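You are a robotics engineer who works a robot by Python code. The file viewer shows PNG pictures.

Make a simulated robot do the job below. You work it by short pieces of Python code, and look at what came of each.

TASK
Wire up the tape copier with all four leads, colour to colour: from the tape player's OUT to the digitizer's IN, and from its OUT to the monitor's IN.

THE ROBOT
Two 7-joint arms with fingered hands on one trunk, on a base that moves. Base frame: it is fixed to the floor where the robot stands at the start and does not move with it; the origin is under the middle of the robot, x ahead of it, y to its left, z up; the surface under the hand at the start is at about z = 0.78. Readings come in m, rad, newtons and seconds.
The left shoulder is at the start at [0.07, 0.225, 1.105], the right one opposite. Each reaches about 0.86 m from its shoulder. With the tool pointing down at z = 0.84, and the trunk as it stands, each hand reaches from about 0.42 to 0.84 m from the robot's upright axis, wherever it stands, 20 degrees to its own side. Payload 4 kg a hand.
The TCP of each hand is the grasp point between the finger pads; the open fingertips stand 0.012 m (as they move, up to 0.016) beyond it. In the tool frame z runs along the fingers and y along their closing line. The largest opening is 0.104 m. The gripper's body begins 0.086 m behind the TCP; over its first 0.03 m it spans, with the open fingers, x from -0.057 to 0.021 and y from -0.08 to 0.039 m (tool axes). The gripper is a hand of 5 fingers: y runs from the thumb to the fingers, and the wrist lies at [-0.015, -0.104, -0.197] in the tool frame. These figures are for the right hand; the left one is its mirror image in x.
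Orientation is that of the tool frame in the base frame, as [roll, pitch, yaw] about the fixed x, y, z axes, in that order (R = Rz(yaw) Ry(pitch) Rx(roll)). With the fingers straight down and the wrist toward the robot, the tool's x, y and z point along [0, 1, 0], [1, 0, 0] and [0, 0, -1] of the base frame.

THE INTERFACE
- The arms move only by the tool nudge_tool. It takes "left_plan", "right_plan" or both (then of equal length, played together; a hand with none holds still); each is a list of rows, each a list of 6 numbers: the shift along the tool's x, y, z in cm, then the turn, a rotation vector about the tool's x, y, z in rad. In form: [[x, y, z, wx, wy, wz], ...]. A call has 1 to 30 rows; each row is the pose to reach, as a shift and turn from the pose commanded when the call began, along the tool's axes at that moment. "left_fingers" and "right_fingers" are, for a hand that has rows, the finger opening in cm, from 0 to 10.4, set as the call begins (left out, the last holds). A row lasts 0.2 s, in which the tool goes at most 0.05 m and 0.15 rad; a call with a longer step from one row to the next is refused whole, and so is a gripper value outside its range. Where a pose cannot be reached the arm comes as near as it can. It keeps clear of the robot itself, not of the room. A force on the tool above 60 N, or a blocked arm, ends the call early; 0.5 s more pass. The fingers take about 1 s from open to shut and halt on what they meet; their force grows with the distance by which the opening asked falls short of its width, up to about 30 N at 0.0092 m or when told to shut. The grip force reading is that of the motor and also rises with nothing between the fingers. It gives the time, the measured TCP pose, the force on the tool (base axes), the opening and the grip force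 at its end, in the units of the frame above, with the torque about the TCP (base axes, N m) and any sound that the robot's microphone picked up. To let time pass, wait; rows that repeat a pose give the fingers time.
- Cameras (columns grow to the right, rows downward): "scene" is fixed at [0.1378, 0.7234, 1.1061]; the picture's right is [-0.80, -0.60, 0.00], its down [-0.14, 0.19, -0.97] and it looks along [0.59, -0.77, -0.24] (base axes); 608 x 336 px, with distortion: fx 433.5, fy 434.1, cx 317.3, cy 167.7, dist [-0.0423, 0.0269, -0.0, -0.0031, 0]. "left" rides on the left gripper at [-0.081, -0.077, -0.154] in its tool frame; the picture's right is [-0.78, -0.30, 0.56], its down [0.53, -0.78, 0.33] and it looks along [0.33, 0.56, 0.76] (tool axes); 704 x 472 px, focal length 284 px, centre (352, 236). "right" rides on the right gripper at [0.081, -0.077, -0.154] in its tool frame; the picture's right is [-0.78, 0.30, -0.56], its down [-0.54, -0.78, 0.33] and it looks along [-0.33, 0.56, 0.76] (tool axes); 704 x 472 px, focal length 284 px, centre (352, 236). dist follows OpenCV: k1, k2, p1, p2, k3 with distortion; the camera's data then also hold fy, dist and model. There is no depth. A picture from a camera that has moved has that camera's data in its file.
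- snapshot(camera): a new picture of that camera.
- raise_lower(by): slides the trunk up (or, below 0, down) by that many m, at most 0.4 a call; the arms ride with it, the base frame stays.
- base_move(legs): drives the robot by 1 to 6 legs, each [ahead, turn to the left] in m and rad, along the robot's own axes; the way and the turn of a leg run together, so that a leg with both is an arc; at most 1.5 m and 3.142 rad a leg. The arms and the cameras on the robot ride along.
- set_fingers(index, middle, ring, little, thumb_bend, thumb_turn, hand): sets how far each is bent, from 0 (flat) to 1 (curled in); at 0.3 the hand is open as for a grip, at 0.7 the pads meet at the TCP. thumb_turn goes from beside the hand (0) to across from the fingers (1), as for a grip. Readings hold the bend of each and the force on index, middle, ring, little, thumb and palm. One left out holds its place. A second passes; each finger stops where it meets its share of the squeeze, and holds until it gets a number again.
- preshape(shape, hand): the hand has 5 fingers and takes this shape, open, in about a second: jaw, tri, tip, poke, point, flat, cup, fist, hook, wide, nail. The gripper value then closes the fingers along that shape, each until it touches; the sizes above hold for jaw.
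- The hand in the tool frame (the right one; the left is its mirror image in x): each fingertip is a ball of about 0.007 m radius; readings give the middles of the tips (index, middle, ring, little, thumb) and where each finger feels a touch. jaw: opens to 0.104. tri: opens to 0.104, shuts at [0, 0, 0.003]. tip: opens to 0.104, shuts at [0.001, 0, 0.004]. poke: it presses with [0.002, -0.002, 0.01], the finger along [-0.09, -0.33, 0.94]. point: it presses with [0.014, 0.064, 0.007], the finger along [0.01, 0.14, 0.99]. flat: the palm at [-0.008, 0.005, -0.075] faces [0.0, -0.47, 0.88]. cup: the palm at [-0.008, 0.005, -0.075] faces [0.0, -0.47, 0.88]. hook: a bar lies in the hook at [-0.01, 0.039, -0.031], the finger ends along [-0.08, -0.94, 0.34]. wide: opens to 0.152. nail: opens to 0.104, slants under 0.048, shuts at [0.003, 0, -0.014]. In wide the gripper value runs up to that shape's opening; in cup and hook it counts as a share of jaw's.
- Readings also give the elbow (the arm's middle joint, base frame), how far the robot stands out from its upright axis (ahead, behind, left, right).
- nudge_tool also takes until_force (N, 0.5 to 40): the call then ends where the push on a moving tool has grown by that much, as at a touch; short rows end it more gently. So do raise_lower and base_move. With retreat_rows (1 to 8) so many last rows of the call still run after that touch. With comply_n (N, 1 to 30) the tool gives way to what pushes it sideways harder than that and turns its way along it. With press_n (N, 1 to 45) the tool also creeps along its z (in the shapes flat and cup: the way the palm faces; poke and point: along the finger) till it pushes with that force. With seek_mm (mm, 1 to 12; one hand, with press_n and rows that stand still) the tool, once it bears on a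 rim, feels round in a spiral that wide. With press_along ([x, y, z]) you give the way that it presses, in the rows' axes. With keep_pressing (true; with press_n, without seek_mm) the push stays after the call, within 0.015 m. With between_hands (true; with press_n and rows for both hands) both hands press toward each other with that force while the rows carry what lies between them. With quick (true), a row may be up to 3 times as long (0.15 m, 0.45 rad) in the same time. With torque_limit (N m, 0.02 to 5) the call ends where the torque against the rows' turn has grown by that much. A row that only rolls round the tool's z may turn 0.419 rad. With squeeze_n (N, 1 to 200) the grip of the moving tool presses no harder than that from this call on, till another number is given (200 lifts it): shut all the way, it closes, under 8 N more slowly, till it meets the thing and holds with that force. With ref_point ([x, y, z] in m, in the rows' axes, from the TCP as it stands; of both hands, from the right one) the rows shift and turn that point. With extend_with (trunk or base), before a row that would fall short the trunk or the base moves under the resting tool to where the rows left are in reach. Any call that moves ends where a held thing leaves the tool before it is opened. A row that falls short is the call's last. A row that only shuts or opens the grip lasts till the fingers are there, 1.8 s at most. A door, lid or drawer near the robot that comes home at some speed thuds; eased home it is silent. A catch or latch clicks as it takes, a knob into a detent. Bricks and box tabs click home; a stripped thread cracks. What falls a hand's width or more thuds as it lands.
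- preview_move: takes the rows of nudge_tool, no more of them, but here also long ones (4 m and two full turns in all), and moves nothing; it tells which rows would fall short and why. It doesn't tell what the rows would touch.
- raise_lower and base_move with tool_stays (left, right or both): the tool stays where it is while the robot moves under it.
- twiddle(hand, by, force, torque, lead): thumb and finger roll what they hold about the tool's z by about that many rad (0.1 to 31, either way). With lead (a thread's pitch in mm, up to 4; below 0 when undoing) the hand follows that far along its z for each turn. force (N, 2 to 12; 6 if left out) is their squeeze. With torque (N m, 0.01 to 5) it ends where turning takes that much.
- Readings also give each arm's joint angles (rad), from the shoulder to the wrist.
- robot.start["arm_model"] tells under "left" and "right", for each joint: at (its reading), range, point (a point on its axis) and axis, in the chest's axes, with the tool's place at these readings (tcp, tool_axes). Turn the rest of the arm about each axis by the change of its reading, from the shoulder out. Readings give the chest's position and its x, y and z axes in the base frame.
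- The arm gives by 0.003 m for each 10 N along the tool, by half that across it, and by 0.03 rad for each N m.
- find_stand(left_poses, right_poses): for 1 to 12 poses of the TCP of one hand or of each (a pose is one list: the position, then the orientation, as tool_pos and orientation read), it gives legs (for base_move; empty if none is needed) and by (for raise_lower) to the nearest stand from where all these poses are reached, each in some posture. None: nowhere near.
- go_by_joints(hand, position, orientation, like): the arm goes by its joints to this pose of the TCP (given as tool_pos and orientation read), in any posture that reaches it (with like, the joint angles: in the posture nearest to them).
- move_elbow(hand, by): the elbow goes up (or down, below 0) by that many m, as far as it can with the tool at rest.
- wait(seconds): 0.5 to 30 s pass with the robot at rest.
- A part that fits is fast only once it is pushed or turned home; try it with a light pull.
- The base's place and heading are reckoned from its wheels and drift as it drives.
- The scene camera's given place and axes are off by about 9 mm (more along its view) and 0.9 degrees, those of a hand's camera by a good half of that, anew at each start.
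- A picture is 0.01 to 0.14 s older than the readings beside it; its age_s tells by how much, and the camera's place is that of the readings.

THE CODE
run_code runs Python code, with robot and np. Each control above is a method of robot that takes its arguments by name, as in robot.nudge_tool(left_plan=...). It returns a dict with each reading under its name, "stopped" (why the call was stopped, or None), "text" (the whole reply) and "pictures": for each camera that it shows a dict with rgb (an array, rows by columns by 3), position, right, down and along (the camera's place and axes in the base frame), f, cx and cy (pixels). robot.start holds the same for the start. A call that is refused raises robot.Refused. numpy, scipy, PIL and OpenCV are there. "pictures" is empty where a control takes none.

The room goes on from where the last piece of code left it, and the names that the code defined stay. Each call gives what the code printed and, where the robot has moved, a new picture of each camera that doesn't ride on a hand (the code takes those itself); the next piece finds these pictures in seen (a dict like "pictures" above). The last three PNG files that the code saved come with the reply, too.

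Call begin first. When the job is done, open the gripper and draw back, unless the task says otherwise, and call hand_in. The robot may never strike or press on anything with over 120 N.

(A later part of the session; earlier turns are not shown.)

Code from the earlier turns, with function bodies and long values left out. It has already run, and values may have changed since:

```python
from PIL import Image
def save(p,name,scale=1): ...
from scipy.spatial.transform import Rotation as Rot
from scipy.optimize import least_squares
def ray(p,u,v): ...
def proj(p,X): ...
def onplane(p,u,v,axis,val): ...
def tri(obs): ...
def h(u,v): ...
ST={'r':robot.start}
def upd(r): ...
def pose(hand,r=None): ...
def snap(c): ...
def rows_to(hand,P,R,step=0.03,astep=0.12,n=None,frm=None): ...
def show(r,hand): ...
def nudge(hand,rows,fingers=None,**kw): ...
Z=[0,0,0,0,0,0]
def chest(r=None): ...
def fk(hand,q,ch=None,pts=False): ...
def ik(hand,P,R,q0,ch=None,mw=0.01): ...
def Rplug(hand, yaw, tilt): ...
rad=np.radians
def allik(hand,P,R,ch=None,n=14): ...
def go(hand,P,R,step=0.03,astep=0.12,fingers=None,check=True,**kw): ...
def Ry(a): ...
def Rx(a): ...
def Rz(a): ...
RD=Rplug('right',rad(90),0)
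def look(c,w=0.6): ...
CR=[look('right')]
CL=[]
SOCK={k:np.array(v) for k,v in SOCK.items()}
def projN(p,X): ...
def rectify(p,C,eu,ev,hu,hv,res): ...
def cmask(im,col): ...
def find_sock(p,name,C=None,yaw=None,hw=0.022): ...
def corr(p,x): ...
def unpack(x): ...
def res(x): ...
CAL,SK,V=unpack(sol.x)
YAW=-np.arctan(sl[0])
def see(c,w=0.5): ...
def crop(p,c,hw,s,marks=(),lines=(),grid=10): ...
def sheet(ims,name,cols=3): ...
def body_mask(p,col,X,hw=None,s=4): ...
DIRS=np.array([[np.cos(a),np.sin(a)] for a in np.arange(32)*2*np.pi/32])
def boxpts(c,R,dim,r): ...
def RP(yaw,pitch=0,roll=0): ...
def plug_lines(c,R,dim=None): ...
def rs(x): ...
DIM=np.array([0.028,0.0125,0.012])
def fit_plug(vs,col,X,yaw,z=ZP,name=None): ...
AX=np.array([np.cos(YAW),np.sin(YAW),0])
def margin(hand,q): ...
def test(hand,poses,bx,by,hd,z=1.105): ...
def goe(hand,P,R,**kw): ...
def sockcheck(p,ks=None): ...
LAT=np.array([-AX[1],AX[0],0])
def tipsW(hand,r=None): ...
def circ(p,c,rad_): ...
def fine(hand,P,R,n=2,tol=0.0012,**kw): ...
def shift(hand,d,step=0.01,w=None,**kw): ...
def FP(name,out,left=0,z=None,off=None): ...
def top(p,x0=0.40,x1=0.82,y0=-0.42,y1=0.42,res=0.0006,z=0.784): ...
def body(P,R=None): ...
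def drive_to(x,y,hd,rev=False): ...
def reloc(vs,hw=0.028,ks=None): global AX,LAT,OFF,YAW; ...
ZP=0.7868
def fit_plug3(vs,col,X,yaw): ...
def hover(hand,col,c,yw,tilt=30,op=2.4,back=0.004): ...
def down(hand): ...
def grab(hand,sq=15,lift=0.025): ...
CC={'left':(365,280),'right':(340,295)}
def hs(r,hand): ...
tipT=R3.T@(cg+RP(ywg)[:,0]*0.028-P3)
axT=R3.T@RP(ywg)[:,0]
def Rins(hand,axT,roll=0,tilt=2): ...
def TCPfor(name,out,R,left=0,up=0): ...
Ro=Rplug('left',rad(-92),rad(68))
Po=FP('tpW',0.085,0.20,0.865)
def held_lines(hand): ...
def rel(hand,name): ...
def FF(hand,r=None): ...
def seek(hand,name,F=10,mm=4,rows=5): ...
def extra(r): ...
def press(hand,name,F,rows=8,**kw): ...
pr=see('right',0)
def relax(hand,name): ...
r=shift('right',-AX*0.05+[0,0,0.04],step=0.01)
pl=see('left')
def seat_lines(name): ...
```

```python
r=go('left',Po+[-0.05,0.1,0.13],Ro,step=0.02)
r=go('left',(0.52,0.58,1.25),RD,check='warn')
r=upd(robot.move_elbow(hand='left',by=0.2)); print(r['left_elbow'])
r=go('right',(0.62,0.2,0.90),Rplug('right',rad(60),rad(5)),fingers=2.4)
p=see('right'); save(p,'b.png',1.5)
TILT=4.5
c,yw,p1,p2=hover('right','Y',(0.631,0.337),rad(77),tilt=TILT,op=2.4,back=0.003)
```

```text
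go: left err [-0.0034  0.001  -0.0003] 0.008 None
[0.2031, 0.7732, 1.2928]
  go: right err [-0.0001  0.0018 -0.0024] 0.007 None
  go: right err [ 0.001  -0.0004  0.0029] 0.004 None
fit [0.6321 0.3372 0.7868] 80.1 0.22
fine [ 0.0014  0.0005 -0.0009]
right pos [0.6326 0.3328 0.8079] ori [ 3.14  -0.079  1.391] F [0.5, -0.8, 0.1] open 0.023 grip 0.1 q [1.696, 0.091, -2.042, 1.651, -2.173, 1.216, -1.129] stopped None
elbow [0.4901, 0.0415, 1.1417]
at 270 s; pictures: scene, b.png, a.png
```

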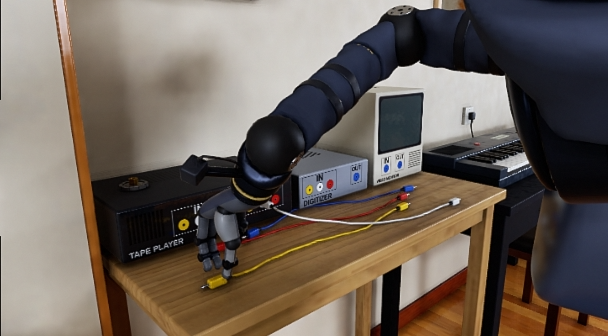

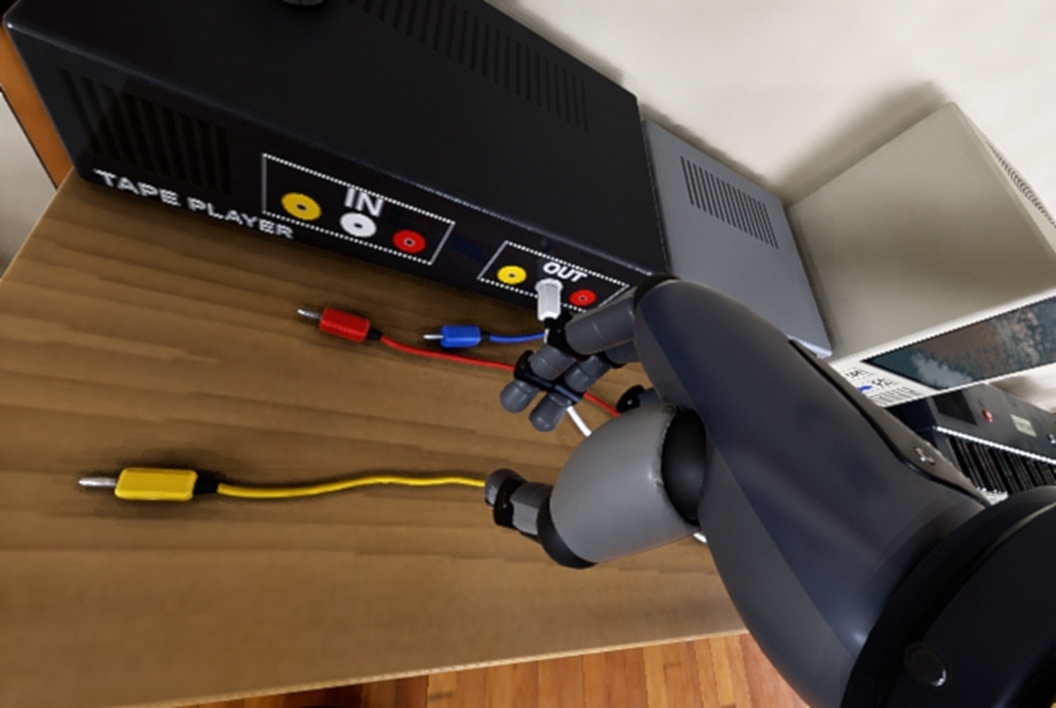

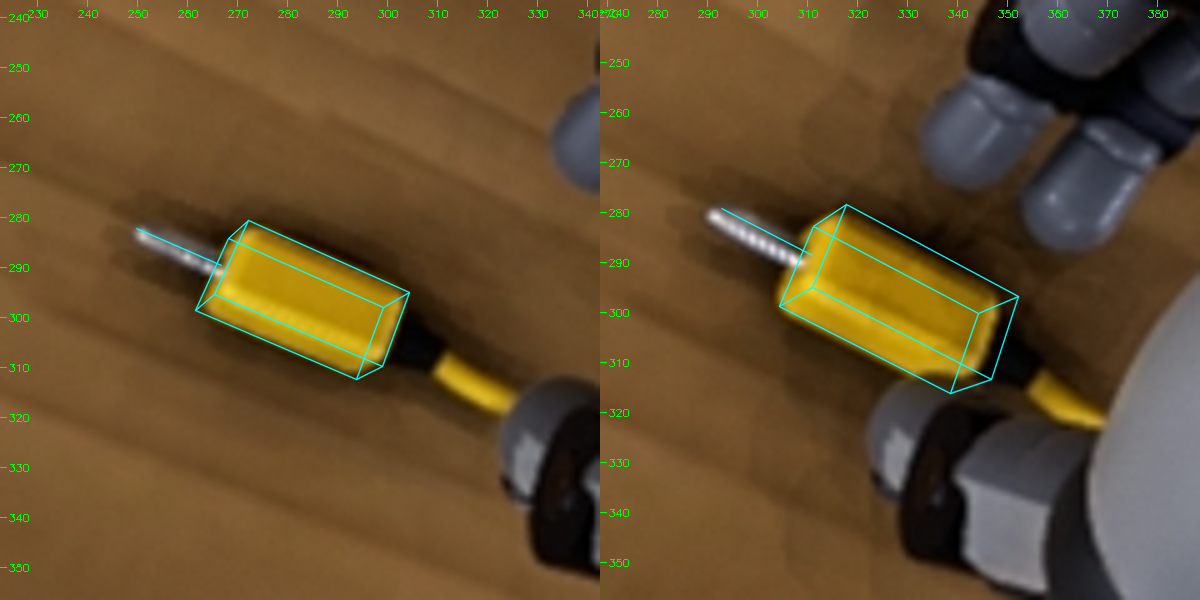

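```python
def inhand_table(hand,col,c,yw):
    p=see(hand,0.5); P,R=pose(hand); z=P[2]-0.0066
    cg,ywg,e=fit_plug([p],col,c,yw,z=z)
    cT=R.T@(cg-P); aT=R.T@RP(ywg)[:,0]
    print('  plug in tool',(cT*1000).round(1),aT.round(3),'fit',round(e,2))
    return p,cg,ywg,cT,aT
def settle_on(hand,col,c,yw,want=0.0012):
    global tipT,axT
    down(hand)
    for i in range(3):
        p,cg,ywg,cT,aT=inhand_table(hand,col,c,yw)
        P,R=pose(hand); a=RP(ywg)[:,0]; l=RP(ywg)[:,1]
        ea=(cg-P)@a-want; el=(cg-P)@l
        if abs(ea)<0.0012 and abs(el)<0.0016 or i==2: break
        shift(hand,[0,0,0.002]); shift(hand,a*ea+l*el,step=0.002)
        shift(hand,[0,0,-0.006],step=0.001,until_force=2.0)
    tipT=cT+aT*0.028; axT=aT
    hs(ST['r'],hand)
    return p,cg,ywg
def close(hand,col,p3):
    r=nudge(hand,[Z]*5,fingers=0,squeeze_n=6); hs(r,hand)
    r=nudge(hand,[Z]*4,squeeze_n=16); hs(r,hand)
    pa=see(hand); la=held_lines(hand)
    r=shift(hand,[0,0,0.04],step=0.006); hs(r,hand)
    pb=see(hand)
    sheet([crop(p3,CC[hand],45,5),crop(pa,CC[hand],45,5),crop(pb,CC[hand],45,5,lines=held_lines(hand))],'a.png',3)
p3,cg,ywg=settle_on('right','Y',c,yw)
Image.fromarray(crop(p3,CC['right'],50,7,lines=plug_lines(cg,RP(ywg)))).save('b.png')
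```

```text
z [0.6309, 0.3324, 0.7932] touch [None, [-0.0119, 0.0176, 0.0116], None, None, None] ff [0.0, 1.7, 0.0, 0.0, 0.0, 0.0] F [-0.74, -0.62, 1.69]
  plug in tool [4.2 0.2 7. ] [ 0.997 -0.013  0.079] fit 0.23
  plug in tool [ 2.5 -0.9  6.8] [ 0.996 -0.033  0.079] fit 0.39
  plug in tool [-1.2  0.9  6.5] [ 0.997 -0.025  0.079] fit 0.4
F [0.08, 0.46, 2.08] open 0.0235 grip 0.0 ff [0.0, 1.6, 0.0, 0.0, 0.0, 0.0] tips [[0.0089, 0.0192, 0.0036], [-0.0091, 0.019, 0.0035], [0.0001, -0.02, 0.0029]] touch [[-0.013, 0.0169, 0.0119]] stop  []
at 281 s; pictures: scene, b.png
```

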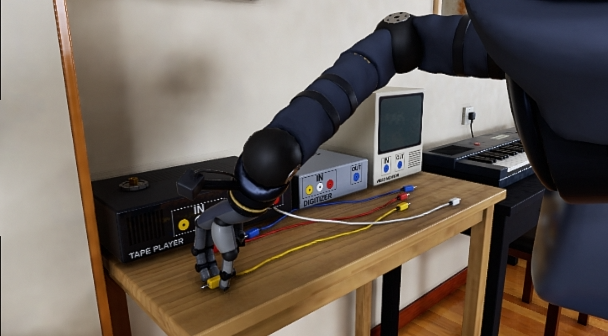

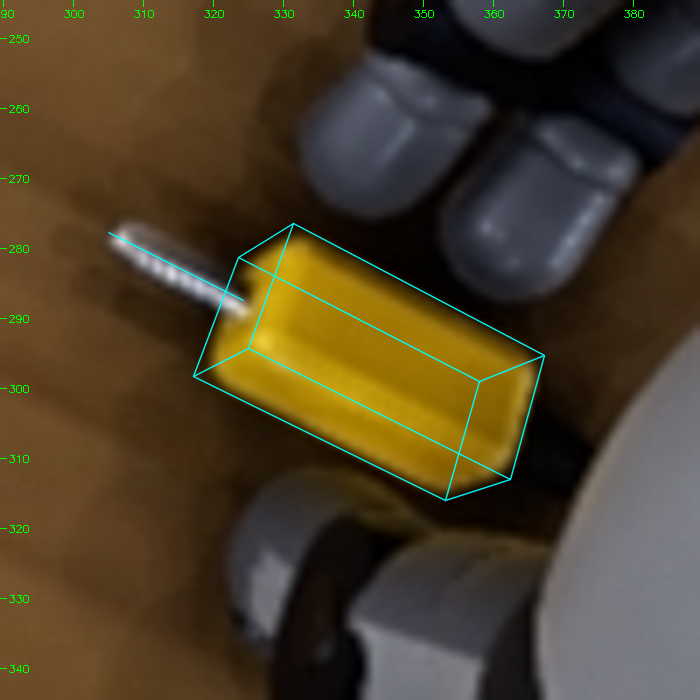

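```python
a=RP(ywg)[:,0]
shift('right',[0,0,0.0015]); shift('right',-a*0.002,step=0.002); shift('right',[0,0,-0.005],step=0.001,until_force=1.8)
p3,cg,ywg,cT,aT=inhand_table('right','Y',c,yw); tipT=cT+aT*0.028; axT=aT
if cT[0]<0.003: close('right','Y',p3)
```

```text
plug in tool [ 3.  -0.7  6.9] [ 0.997 -0.028  0.079] fit 0.33
F [0.66, -0.06, 2.11] open 0.0087 grip 6.4 ff [3.3, 2.9, 0.0, 0.1, 5.5, 0.1] tips [[0.0079, 0.0107, 0.0038], [-0.0093, 0.0104, 0.004], [0.0003, -0.0125, 0.0023]] touch [[0.0081, 0.0062, 0.0042], [-0.0087, 0.0058, 0.0045], [0.0, -0.0065, 0.0026]] stop  []
F [0.39, 0.3, 2.04] open 0.0075 grip 16.1 ff [7.5, 8.1, 0.1, 0.1, 15.0, 0.1] tips [[0.0081, 0.0102, 0.0045], [-0.0102, 0.0098, 0.0046], [-0.0013, -0.0117, 0.003]] touch [[0.0077, 0.0058, 0.0037], [-0.0102, 0.0064, 0.0044], [-0.0012, -0.0069, 0.0033]] stop  []
F [0.1, -0.7, -1.1] open 0.0074 grip 16.1 ff [7.5, 7.3, 0.0, 0.0, 14.9, 0.1] tips [[0.0081, 0.0102, 0.0045], [-0.0102, 0.0098, 0.0046], [-0.0013, -0.0117, 0.003]] touch [[0.0083, 0.006, 0.0037], [-0.0102, 0.0054, 0.004], [-0.0004, -0.0071, 0.0029]] stop  []
at 290 s; pictures: scene, a.png
```

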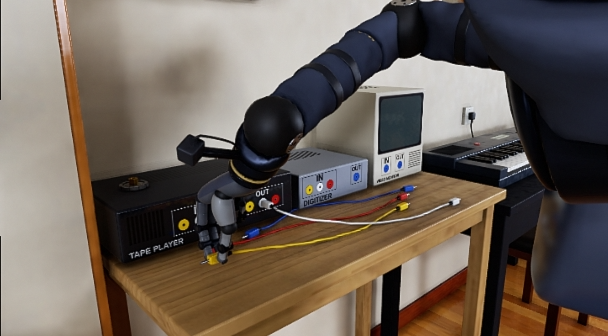

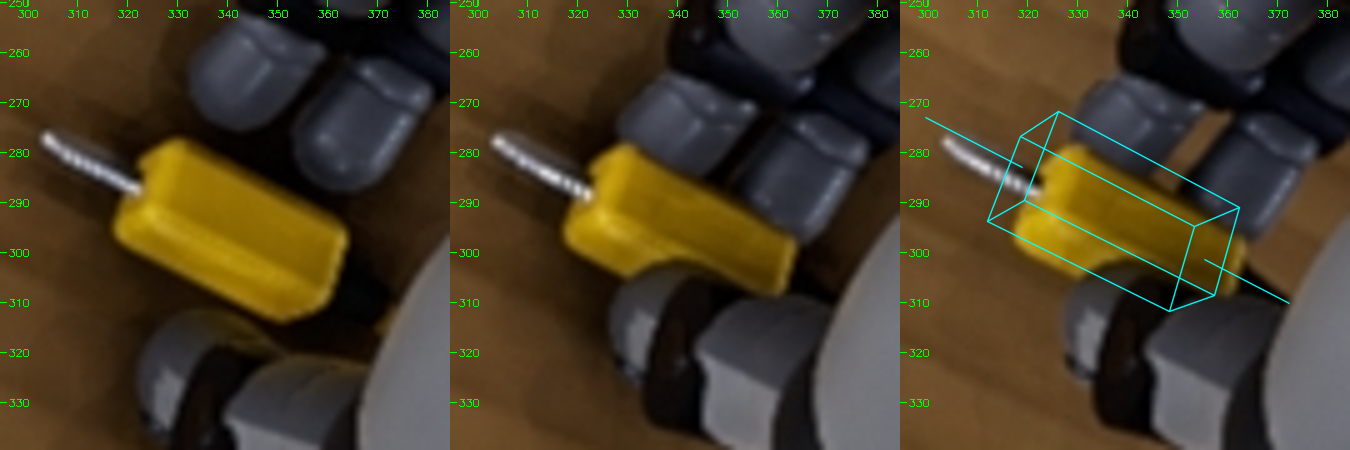

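```python
MT={}
for hand,L,key in (('left',CL,'left'),('right',CR,'rightp')):
    ps=[];Rs=[]
    for p in L:
        P,R=p[key]; ps.append(R.T@(p['position']-P)); Rs.append(R.T@np.c_[p['right'],p['down'],p['along']])
    print(hand,np.mean(ps,0),np.std(ps,0)*1000, np.std(Rs,0).max())
    M=Rot.from_matrix(np.array(Rs)).mean().as_matrix()
    base={'position':np.mean(ps,0),'right':M[:,0],'down':M[:,1],'along':M[:,2],'f':L[0]['f'],'cx':352.,'cy':236.}
    MT[hand]=corr(base,CAL[hand]); print(MT[hand])
for p in (p1,p2,p3):
    P,R=p['rightp']; print((R.T@(p['position']-P)-MT['right']['position'])*1000)
```

```text
left [-0.0806 -0.0781 -0.154 ] [0.6443 0.6446 0.8091] 0.0012608571634816928
{'position': array([-0.073 , -0.0767, -0.15  ]), 'right': array([-0.7786, -0.2938,  0.5544]), 'down': array([ 0.5311, -0.7791,  0.333 ]), 'along': array([0.3341, 0.5538, 0.7627]), 'f': 283.6, 'cx': 352.0, 'cy': 236.0}
right [ 0.0809 -0.0776 -0.1543] [0.7667 0.2921 0.585 ] 0.001399760988961636
{'position': array([ 0.0771, -0.0703, -0.1517]), 'right': array([-0.7783,  0.2937, -0.555 ]), 'down': array([-0.5316, -0.7786,  0.3334]), 'along': array([-0.3342,  0.5546,  0.7621]), 'f': 283.6, 'cx': 352.0, 'cy': 236.0}
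[ 1.2347 -0.4295  0.0319]
[ 0.3287 -1.1653  0.7469]
[ 2.2608 -0.4963  0.8654]
at 290 s; pictures: none, as the robot has not moved
```

```python
def tcam(p,hand): return dict(MT[hand],rgb=p['rgb'])
def Rt(hand,tilt,dy=0,dp=0):
    # plug frame in tool axes
    return Rplug(hand,0,rad(tilt)).T@RP(dy,dp)
def fit_tool(p,hand,col,tilt,h=0.0066):
    q=tcam(p,hand); B=Rt(hand,tilt); m=body_mask(q,col,B@np.array([0,0,-h]))
    def rs(x):
        P=boxpts(B@np.array([x[0],x[1],-h]),Rt(hand,tilt,x[2]),DIM,0.002)
        return (projN(q,P)@DIRS.T).max(0)-(m@DIRS.T).max(0)
    s=least_squares(rs,np.zeros(3),loss='soft_l1',f_scale=.5,x_scale=[.001,.001,.03])
    print('  plug ahead/left mm',(s.x[:2]*1000).round(1),'yaw',np.degrees(s.x[2]).round(1),'fit',np.std(s.fun).round(2))
    return B@np.array([s.x[0],s.x[1],-h]),Rt(hand,tilt,s.x[2]),s.x
cT,RT,x=fit_tool(p3,'right','Y',TILT); tipT=cT+RT[:,0]*0.028; axT=RT[:,0]; print(tipT)
def held_img(hand,p,s=6): return crop(tcam(p,hand),CC[hand],45,s,lines=plug_lines(tipT-RT[:,0]*.028,RT))
ph=see('right')
Ri=Rins('right',axT,tilt=TILT)
r=go('right',FP('tpY',0.14,0.10,0.85),Rplug('right',rad(40),rad(TILT)),step=0.01,astep=0.06); hs(r,'right')
pm=see('right'); sockcheck(pm,['tpY','tpR'])
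r=go('right',TCPfor('tpY',0.10,Ri,left=0.005,up=0.01),Ri,step=0.008,astep=0.06); hs(r,'right'); show(r,'right')
pm2=see('right'); sockcheck(pm2,['tpY','tpR'])
sheet([held_img('right',ph),held_img('right',pm2)],'a.png',2); save(pm2,'b.png',1.5)
```

```text
plug ahead/left mm [0.9 0.3] yaw 1.4 fit 0.32
[ 0.0283 -0.0009  0.0088]
F [-0.9, -0.4, -0.6] open 0.0073 grip 16.4 ff [7.8, 7.2, 0.1, 0.1, 15.0, 0.0] tips [[0.0081, 0.0102, 0.0045], [-0.0089, 0.0095, 0.0047], [-0.0011, -0.0128, 0.0037]] touch [[0.0087, 0.0042, 0.0041], [-0.0096, 0.0058, 0.0041], [-0.0006, -0.0076, 0.0034]] stop  []
tpY D 21.8 offset mm (left,up) -0.6 -0.3
tpR D 23.8 offset mm (left,up) -0.8 0.1
F [0.0, -0.5, -1.3] open 0.0073 grip 15.9 ff [7.9, 7.1, 0.0, 0.0, 15.0, 0.0] tips [[0.0081, 0.0102, 0.0045], [-0.0089, 0.0095, 0.0047], [-0.0011, -0.0128, 0.0037]] touch [[0.008, 0.0053, 0.0039], [-0.0087, 0.0062, 0.0037], [-0.001, -0.0083, 0.0032]] stop  []
right pos [0.6287 0.1751 0.8405] ori [ 3.141 -0.081 -0.202] F [0.0, -0.5, -1.3] open 0.0073 grip 15.9 q [1.674, 0.168, -1.962, 1.377, -1.581, 1.85, -0.164] stopped None
tpY D 21.0 offset mm (left,up) -0.2 -1.4
tpR D 23.2 offset mm (left,up) -0.0 -0.8
at 298 s; pictures: scene, a.png, b.png
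```

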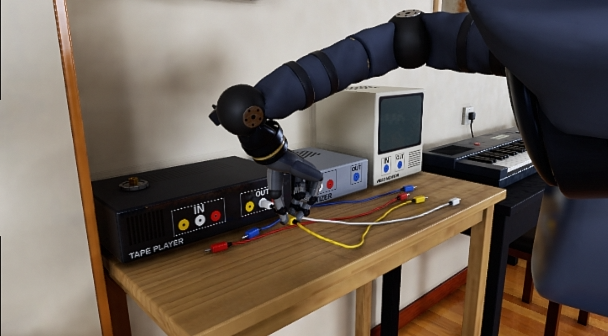

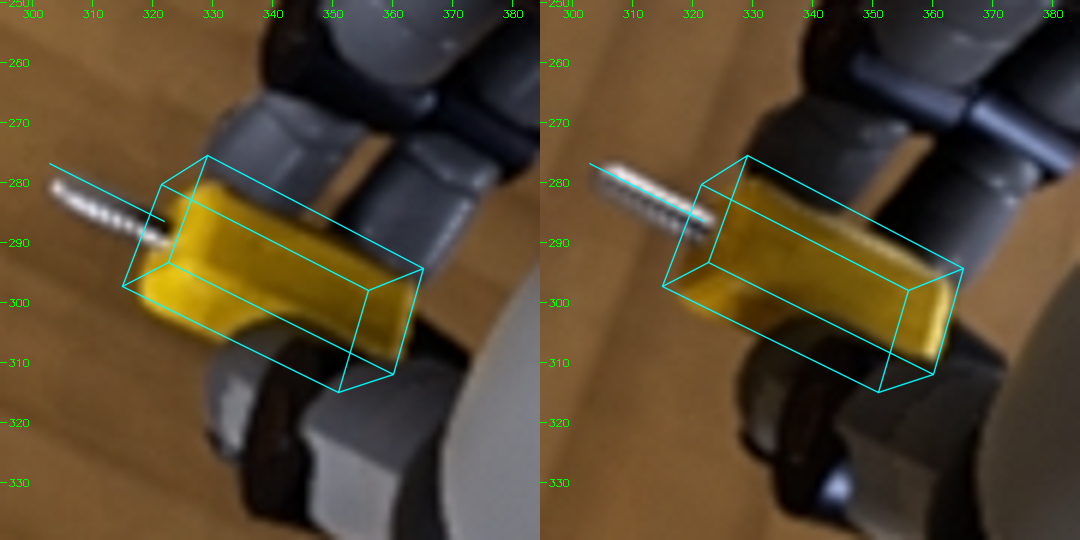

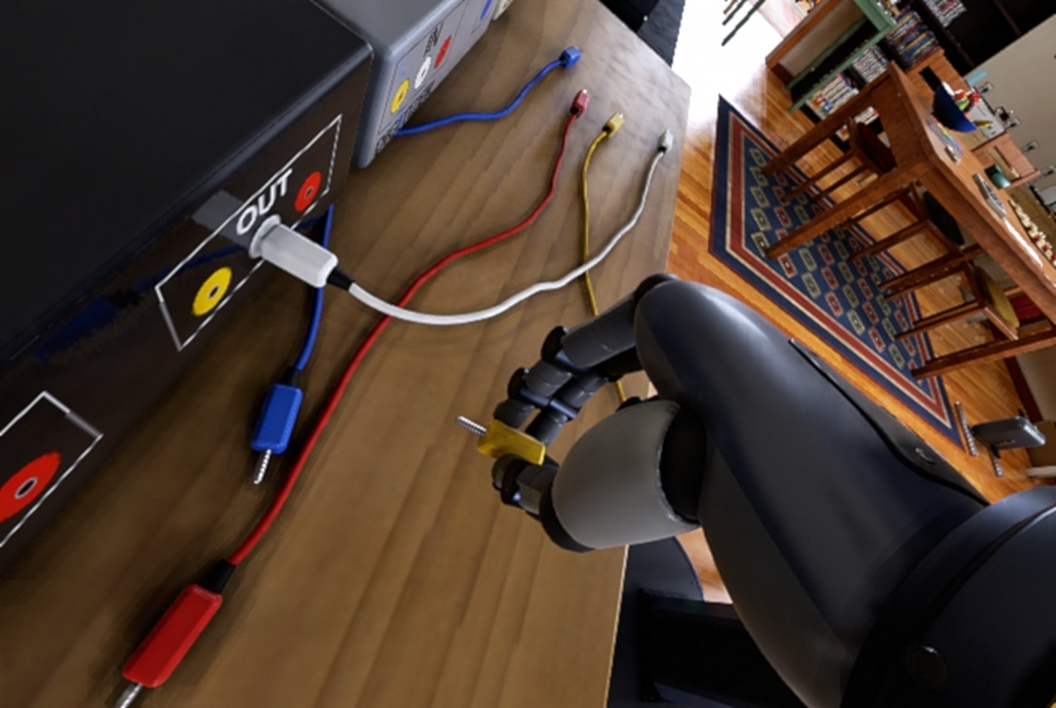

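```python
tipT=tipT+np.array([0,-0.001,0])
def approach(hand,name,Ri,up=-0.0007,left=0.0):
    go(hand,TCPfor(name,0.02,Ri,left=left,up=up),Ri,step=0.006,until_force=6); upd(robot.wait(seconds=.5))
    fine(hand,TCPfor(name,0.012,Ri,left=left,up=up),Ri,n=1)
    es=[]
    for k in range(3):
        shift(hand,AX*0.002,step=0.002); upd(robot.wait(seconds=.5)); es.append(rel(hand,name))
    e=np.mean(es,0)/1000; print('approach',es,FF(hand))
    d=LAT*(left-e[1])+np.array([0,0,up-e[2]])
    if np.linalg.norm(d)>0.0008: shift(hand,d+AX*0.001,step=0.002)
    r=shift(hand,AX*0.016,step=0.001,until_force=3); upd(robot.wait(seconds=.5))
    print('touch',rel(hand,name),FF(hand),bool(r['stopped']),extra(r)[1:]); hs(ST['r'],hand)
approach('right','tpY',Ri)
r=nudge('right',[Z]*2,squeeze_n=20)
r=press('right','tpY',6,rows=8)
pS=see('scene',0); Image.fromarray(crop(pS,projN(pS,SOCK['tpY']),30,12)).save('a.png')
```

```text
approach [array([-11.5,  -1.9,   0.7]), array([-7.5, -1.8, -0.1]), array([-6.8, -0.6,  0.2])] [-0.2 -0.  -0. ]
touch [ 5.3  1.3 -0.6] [-2.7  0.3  0.1] True []
F [-2.57, 0.82, 0.1] open 0.0069 grip 16.0 ff [7.5, 8.0, 0.1, 0.0, 15.8, 0.0] tips [[0.0084, 0.0095, 0.0048], [-0.0091, 0.01, 0.0046], [-0.0008, -0.012, 0.0024]] touch [[0.0094, 0.0056, 0.0042], [-0.0086, 0.0058, 0.0041], [-0.0009, -0.0077, 0.0032]] stop  []
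press 6 [ 6.5 -0.9 -0.5] [-3.5  0.3  0.1] T [-0.01, 0.05, -0.01] []
F [-3.44, 0.91, 0.06] open 0.0068 grip 19.9 ff [9.5, 11.4, 0.0, 0.0, 19.6, 0.1] tips [[0.0081, 0.0106, 0.0038], [-0.0091, 0.0116, 0.004], [-0.0008, -0.012, 0.0024]] touch [[0.0081, 0.0056, 0.0037], [-0.0105, 0.0064, 0.003], [-0.0014, -0.0071, 0.0029]] stop  []
at 313 s; pictures: scene, a.png
```

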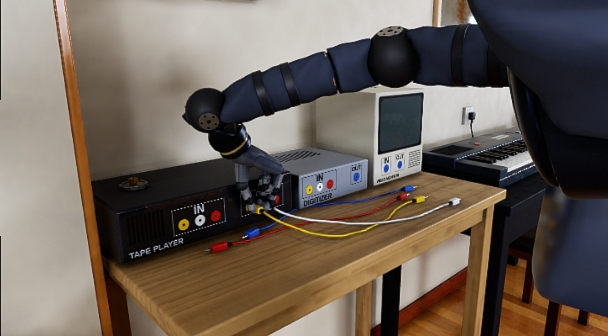

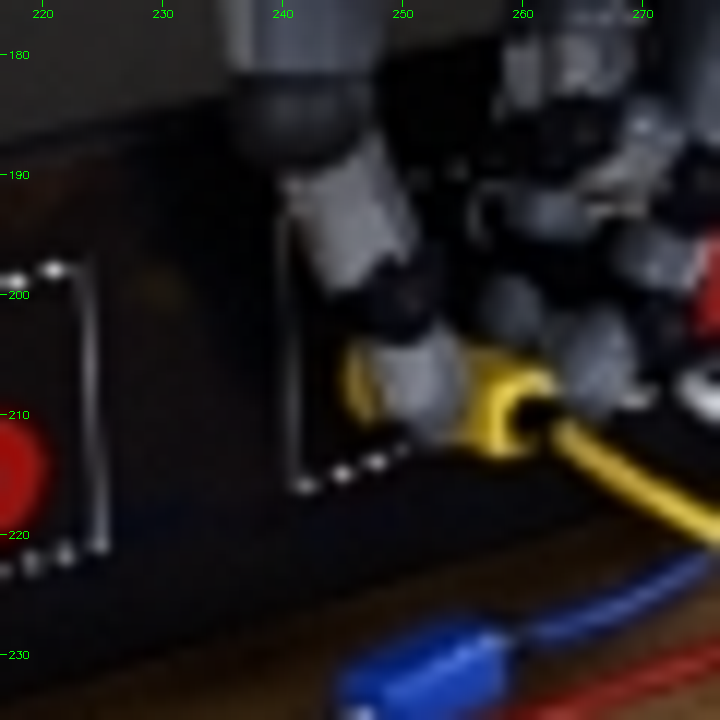

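```python
def home(hand,name,Fs=(10,14,16,18)):
    snapd=False
    for F in Fs:
        r=press(hand,name,F,rows=10)
        if any('snap' in l for l in extra(r)): snapd=True; break
        if r['stopped']: break
    return snapd
ok=home('right','tpY'); print(ok)
```

```text
press 10 [9.7 0.2 1. ] [-7.6  0.1  1.5] T [-0.06, 0.11, -0.03] []
F [-7.42, 1.41, 1.53] open 0.006 grip 20.4 ff [9.0, 13.8, 0.1, 0.0, 18.6, 0.0] tips [[0.0081, 0.0106, 0.0038], [-0.0086, 0.0095, 0.0043], [-0.0008, -0.012, 0.0024]] touch [[0.008, 0.0053, 0.0037], [-0.009, 0.0058, 0.004], [-0.0003, -0.0071, 0.003]] stop  []
press 14 [10.5  1.4  0.1] [-12.   -0.9   1.1] T [-0.05, 0.09, -0.05] []
F [-11.96, 1.3, 1.08] open 0.0067 grip 20.1 ff [10.4, 14.0, 0.0, 0.0, 19.5, 0.0] tips [[0.0089, 0.0094, 0.0034], [-0.0086, 0.0095, 0.0043], [-0.0008, -0.012, 0.0024]] touch [[0.0092, 0.005, 0.004], [-0.0092, 0.0107, 0.0031], [-0.0013, -0.007, 0.0037]] stop  []
press 16 [14.5 -0.   0.3] [-14.   -0.4   1.4] T [-0.09, 0.06, -0.09] ['heard: snap']
F [-13.83, 2.16, 1.42] open 0.0059 grip 20.1 ff [12.9, 15.0, 0.0, 0.0, 19.6, 0.0] tips [[0.0089, 0.0091, 0.0041], [-0.0086, 0.0095, 0.0043], [0.0002, -0.0114, 0.003]] touch [[0.0093, 0.0048, 0.0046], [-0.0086, 0.0087, 0.0027], [0.0006, -0.0082, 0.0024]] stop  ['heard: snap']
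True
at 320 s; pictures: scene
```

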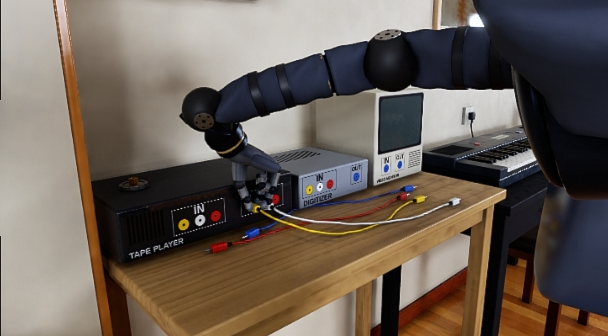

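```python
def relax(hand,name,n=5,v=True):
    for i in range(n):
        upd(robot.wait(seconds=.5)); f=FF(hand)
        if v: print('  relax',rel(hand,name),f)
        if np.abs(f).max()<1.6: break
        d=(AX*f[0]+LAT*f[1]+np.array([0,0,f[2]]))*0.00025
        shift(hand,d,step=0.001)
def pulltest(hand,name):
    for i in range(6):
        r=shift(hand,-AX*0.0005,step=0.0006); upd(robot.wait(seconds=.5)); f=FF(hand); print('  pull',rel(hand,name),f,extra(r))
        if f[0]>2.5: break
    shift(hand,AX*0.0007,step=0.0007)
def release(hand,name,op=1.7):
    r=nudge(hand,[Z]*5,fingers=op); hs(r,hand); print(extra(r))
    r=shift(hand,-AX*0.003+[0,0,0.02],step=0.003,until_force=4); hs(r,hand)
    if r['stopped']: return
    r=shift(hand,-AX*0.05+[0,0,0.04],step=0.01); hs(r,hand)
def check(hand,name,ks):
    R=Rplug(hand,YAW,rad(TILT)); go(hand,FP(name,0.105,0,0.875),R,step=0.015)
    p=see(hand); C=np.mean([SOCK[k] for k in ks],0)-AX*.015
    Image.fromarray(np.hstack([crop(p,projN(p,C),70,5),crop(p,projN(p,C),70,5,lines=sum([seat_lines(k) for k in ks],[]))])).save('a.png')
    return p
relax('right','tpY'); pulltest('right','tpY'); release('right','tpY')
p=check('right','tpW',['tpY','tpW']); save(p,'b.png',1.5)
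```

```text
relax [14.5 -0.   0.3] [-14.5  -0.9   0.6]
  relax [14.  -0.1  0.3] [-7.9  1.4  1.3]
  relax [14.3  0.4  1.4] [-2.2  1.2 -0.2]
  relax [14.2  0.4  1.4] [-2.7  1.5 -0.4]
  relax [14.   0.4  1.4] [-1.4  0.6 -0.6]
  pull [14.1  0.4  1.2] [-2.   1.2  1.7] []
  pull [14.   0.4  1.1] [-0.4  0.9  2.2] []
  pull [13.8  0.4  1. ] [2.  1.5 2.8] []
  pull [13.6  0.4  1. ] [3.3 1.4 2.6] []
F [0.68, 1.93, 1.99] open 0.0173 grip 0.1 ff [0.0, 5.0, 0.1, 0.1, 0.0, 0.1] tips [[0.0078, 0.0146, 0.0042], [-0.0082, 0.0144, 0.0024], [-0.0003, -0.0164, 0.0026]] touch [[-0.0073, 0.0266, 0.0035]] stop  []
[]
F [-0.4, 0.6, -0.1] open 0.0173 grip 0.0 ff [0.1, 0.1, 0.1, 0.0, 0.0, 0.0] tips [[0.0089, 0.0157, 0.004], [-0.0073, 0.0158, 0.0041], [-0.0003, -0.0164, 0.0026]] touch [] stop  []
F [0.3, 0.3, -0.3] open 0.0172 grip 0.0 ff [0.0, 0.1, 0.1, 0.1, 0.0, 0.0] tips [[0.0089, 0.0157, 0.004], [-0.0073, 0.0158, 0.0041], [-0.0003, -0.0164, 0.0026]] touch [] stop  []
  go: right err [0.0007 0.0031 0.    ] 0.007 None
at 337 s; pictures: scene, a.png, b.png
```

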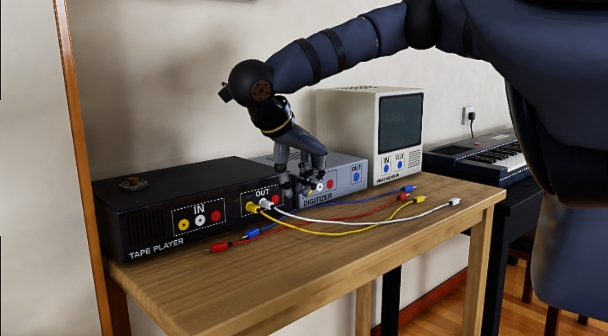

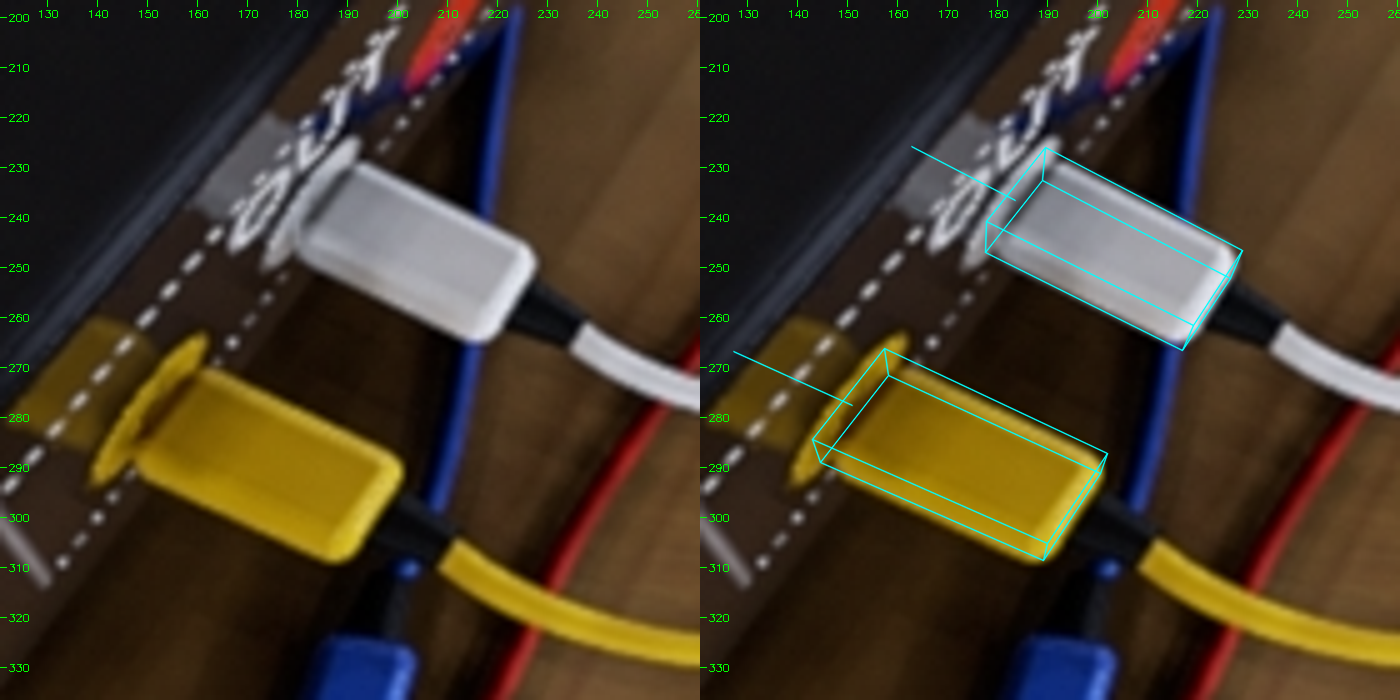

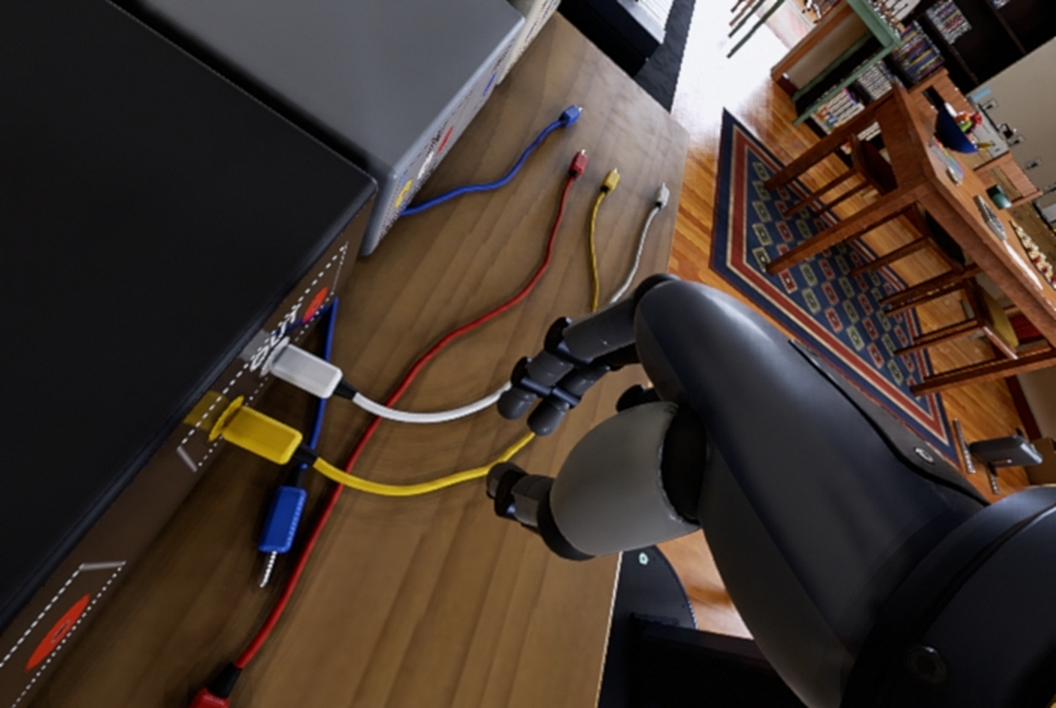

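```python
r=go('right',(0.58,-0.05,0.93),Rplug('right',rad(40),0),fingers=2.4)
r=go('right',(0.575,-0.245,0.88),Rplug('right',rad(82),0)); show(r,'right')
p=see('right'); save(p,'b.png',1.5); Image.fromarray(top(p)).save('c.png'); sockcheck(p)
```

```text
go: right err [ 0.0014 -0.0027 -0.0015] 0.01 None
  go: right err [-0.0051 -0.0008  0.0006] 0.004 None
right pos [ 0.5699 -0.2458  0.8806] ori [-3.138 -0.001  1.432] F [0.0, -0.5, 0.1] open 0.0225 grip 0.1 q [2.063, 1.662, -2.115, 1.799, -1.852, 0.92, -2.758] stopped None
dgW D 19.5 offset mm (left,up) -2.9 1.7
dgR D 19.9 offset mm (left,up) -2.7 1.7
dgB D 20.4 offset mm (left,up) -2.2 1.9
at 342 s; pictures: scene, b.png, c.png
```

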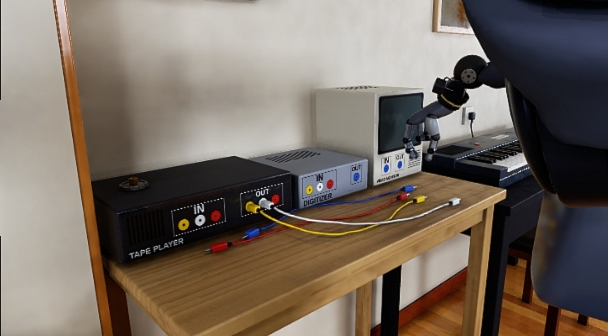

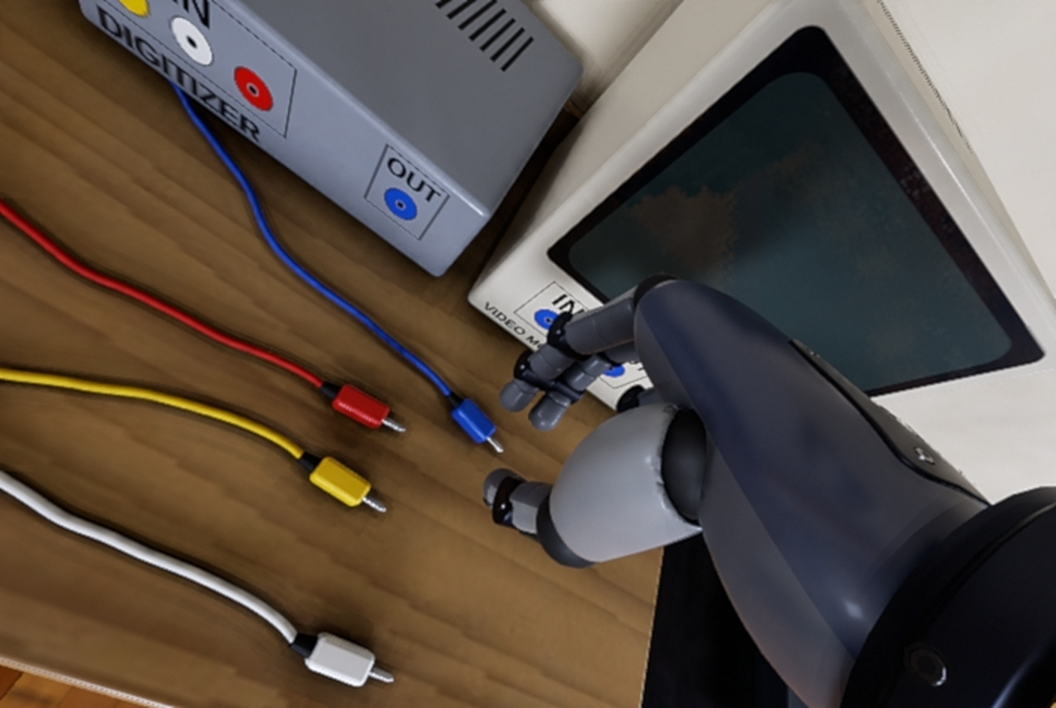

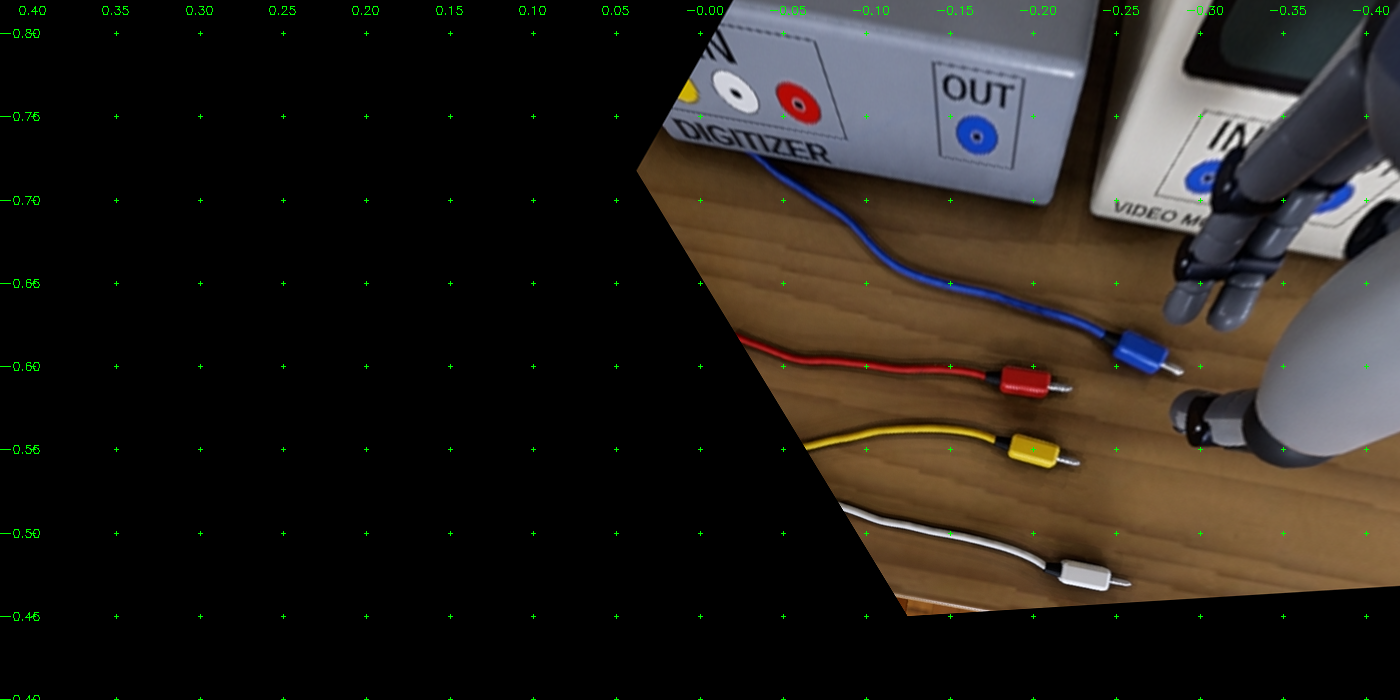

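```python
c,yw,e=fit_plug([p],'R',(0.591,-0.195),rad(-98),z=ZP); print(c,np.degrees(yw),e)
R=Rplug('right',yw+np.pi,0)
go('right',c+[0,0,0.026],R,step=0.012); upd(robot.wait(seconds=.5)); print(fine('right',c+[0,0,0.022],R))
down('right'); p3=see('right',0)
cT,RT,x=fit_tool(p3,'right','R',0)
if abs(x[0])<0.004 and abs(x[1])<0.004:
    tipT=cT-RT[:,0]*0.028; axT=-RT[:,0]
    r=nudge('right',[Z]*5,fingers=0,squeeze_n=6); hs(r,'right')
    r=nudge('right',[Z]*3,squeeze_n=12); hs(r,'right')
    r=shift('right',[0,0,0.015],step=0.005); hs(r,'right')
    P,R=pose('right')
    r=go('right',P+[-0.022,-0.12,0],R,step=0.008,until_force=4); hs(r,'right')
p=see('right'); save(p,'b.png',1.5); Image.fromarray(top(see('scene',0))).save('c.png')
```

```text
[ 0.5897 -0.1941  0.7868] -97.78424558815941 0.3578872394395154
  go: right err [0.0033 0.0011 0.0003] 0.005 None
[ 0.0001 -0.0006  0.0006]
z [0.5908, -0.1946, 0.7935] touch [None, None, None, None, [0.0037, -0.0234, 0.0117]] ff [0.0, 0.0, 0.0, 0.0, 0.5, 0.0] F [-0.03, 0.28, 0.42]
  plug ahead/left mm [0.3 0.9] yaw -1.7 fit 0.64
F [-0.1, -0.08, 0.93] open 0.0089 grip 5.7 ff [4.1, 2.8, 0.0, 0.0, 6.5, 0.0] tips [[0.0087, 0.0096, 0.0038], [-0.0089, 0.0126, 0.0023], [0.0003, -0.0129, 0.003]] touch [[0.0089, 0.0062, 0.0047], [-0.0097, 0.0062, 0.0032], [-0.0002, -0.0074, 0.0029]] stop  []
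F [-0.07, 0.16, 0.38] open 0.0083 grip 12.6 ff [6.9, 4.9, 0.0, 0.0, 11.4, 0.0] tips [[0.0087, 0.0096, 0.0038], [-0.0091, 0.0116, 0.0045], [0.0, -0.0126, 0.0027]] touch [[0.0092, 0.0062, 0.0046], [-0.0103, 0.0055, 0.0023], [0.0004, -0.0072, 0.0035]] stop  []
F [-0.2, -0.4, 0.1] open 0.0083 grip 11.5 ff [6.1, 5.2, 0.0, 0.1, 11.3, 0.0] tips [[0.0087, 0.0096, 0.0038], [-0.0091, 0.0116, 0.0045], [0.0, -0.0126, 0.0027]] touch [[0.009, 0.0053, 0.0032], [-0.0095, 0.0058, 0.0029], [-0.0006, -0.0065, 0.0029]] stop  []
F [-0.1, -0.3, -0.6] open 0.0081 grip 12.2 ff [6.8, 5.0, 0.0, 0.0, 11.8, 0.1] tips [[0.0087, 0.0096, 0.0038], [-0.0091, 0.0116, 0.0045], [-0.0015, -0.0132, 0.0029]] touch [[0.0091, 0.0049, 0.0041], [-0.0096, 0.0062, 0.0028], [0.0002, -0.008, 0.0028]] stop  []
at 358 s; pictures: scene, b.png, c.png
```

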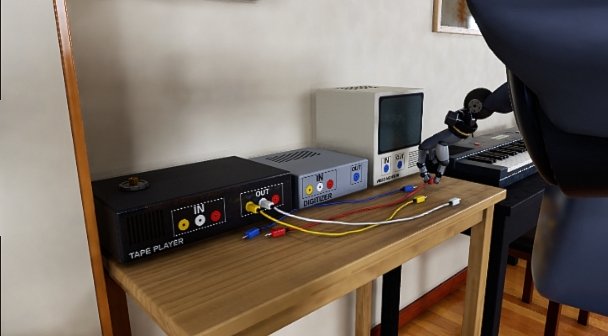

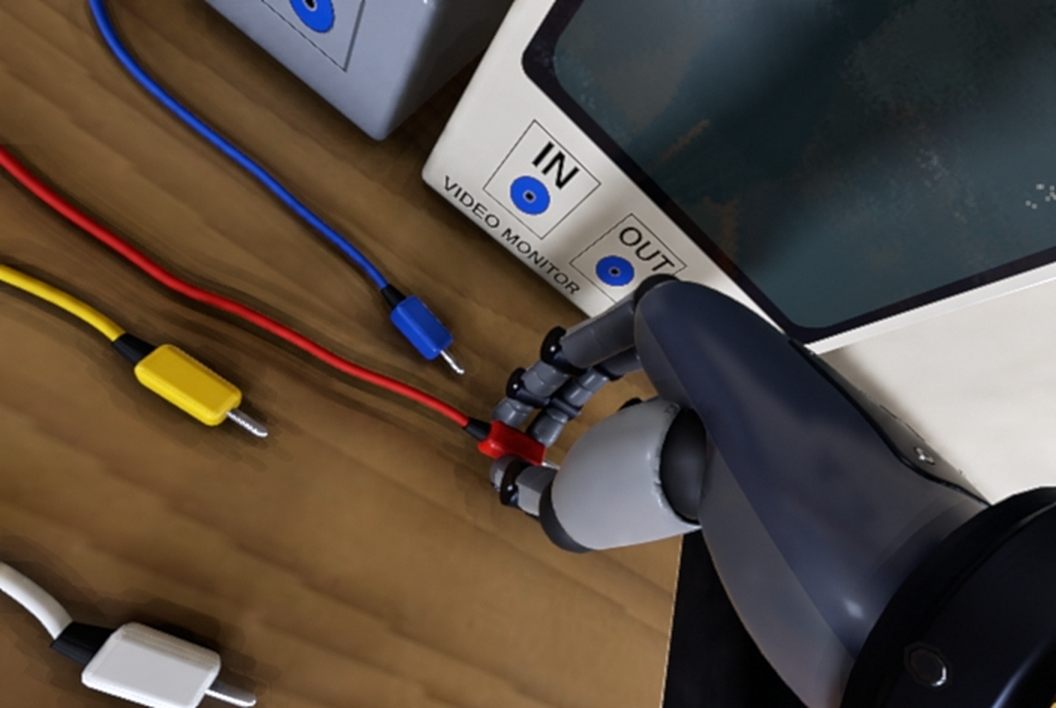

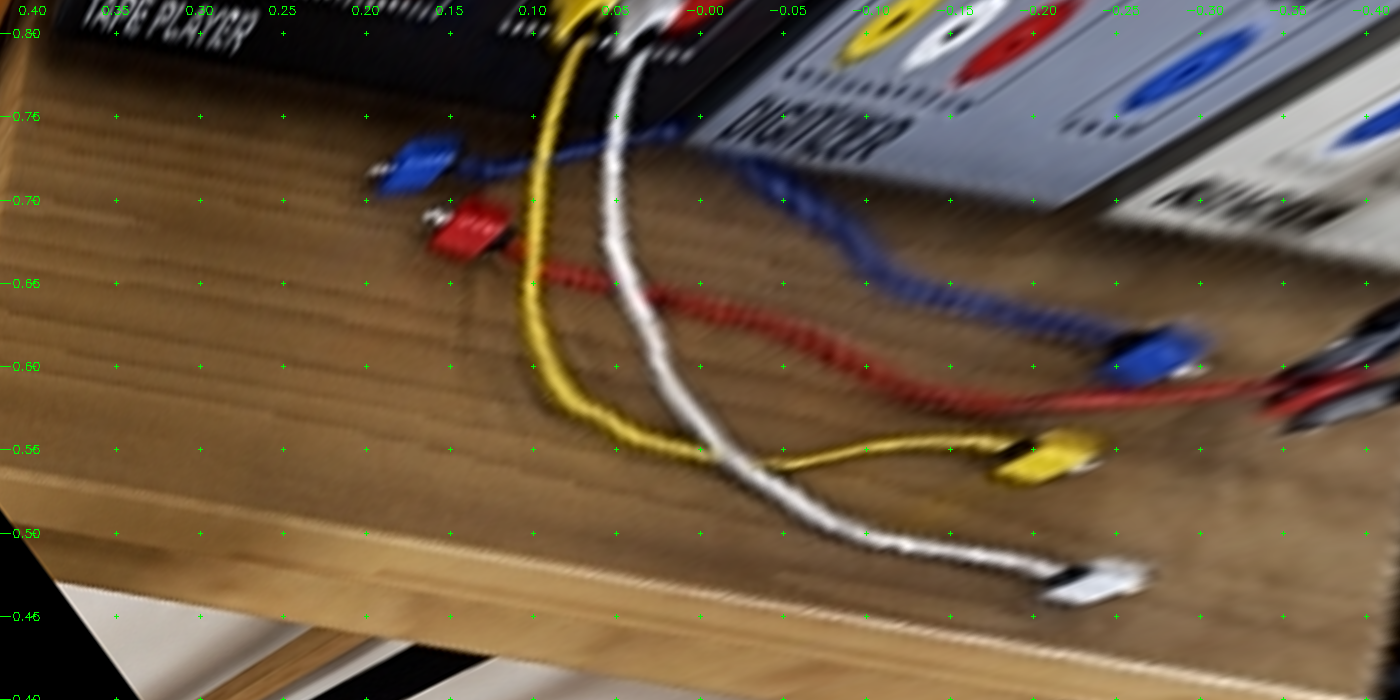

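```python
P,R=pose('right')
r=go('right',P+[-0.014,-0.092,0],R,step=0.008,until_force=4); hs(r,'right'); show(r,'right')
p=see('right'); Image.fromarray(top(p,y0=-0.55,y1=0.2)).save('b.png'); Image.fromarray(top(see('scene',0))).save('c.png')
```

```text
PREVIEW: right hand would fall short: row 1, 2, 3, 4, 5, 6, 7, 8, 9, 10, 11, 12 (row 1: joint 7 at its end (1 is at the shoulder); short by 0.007 m and 0.0 rad; another posture of the arm reaches the last pose; with extend_with the robot looks for a place from which the rows are in reach)
right fingertips at the last pose, as now bent (base frame): [[0.565, -0.399, 0.804], [0.564, -0.417, 0.804], [0.546, -0.43, 0.874], [0.544, -0.442, 0.878], [0.541, -0.405, 0.805]]
Traceback (most recent call last):
  File "code52", line 3, in <module>
    r=go('right',P+[-0.014,-0.092,0],R,step=0.008,until_force=4); hs(r,'right'); show(r,'right')
  File "code6", line 10, in go
    if check!='warn': raise RuntimeError('short')
                      ^^^^^^^^^^^^^^^^^^^^^^^^^^^
RuntimeError: short
at 358 s; pictures: scene
```

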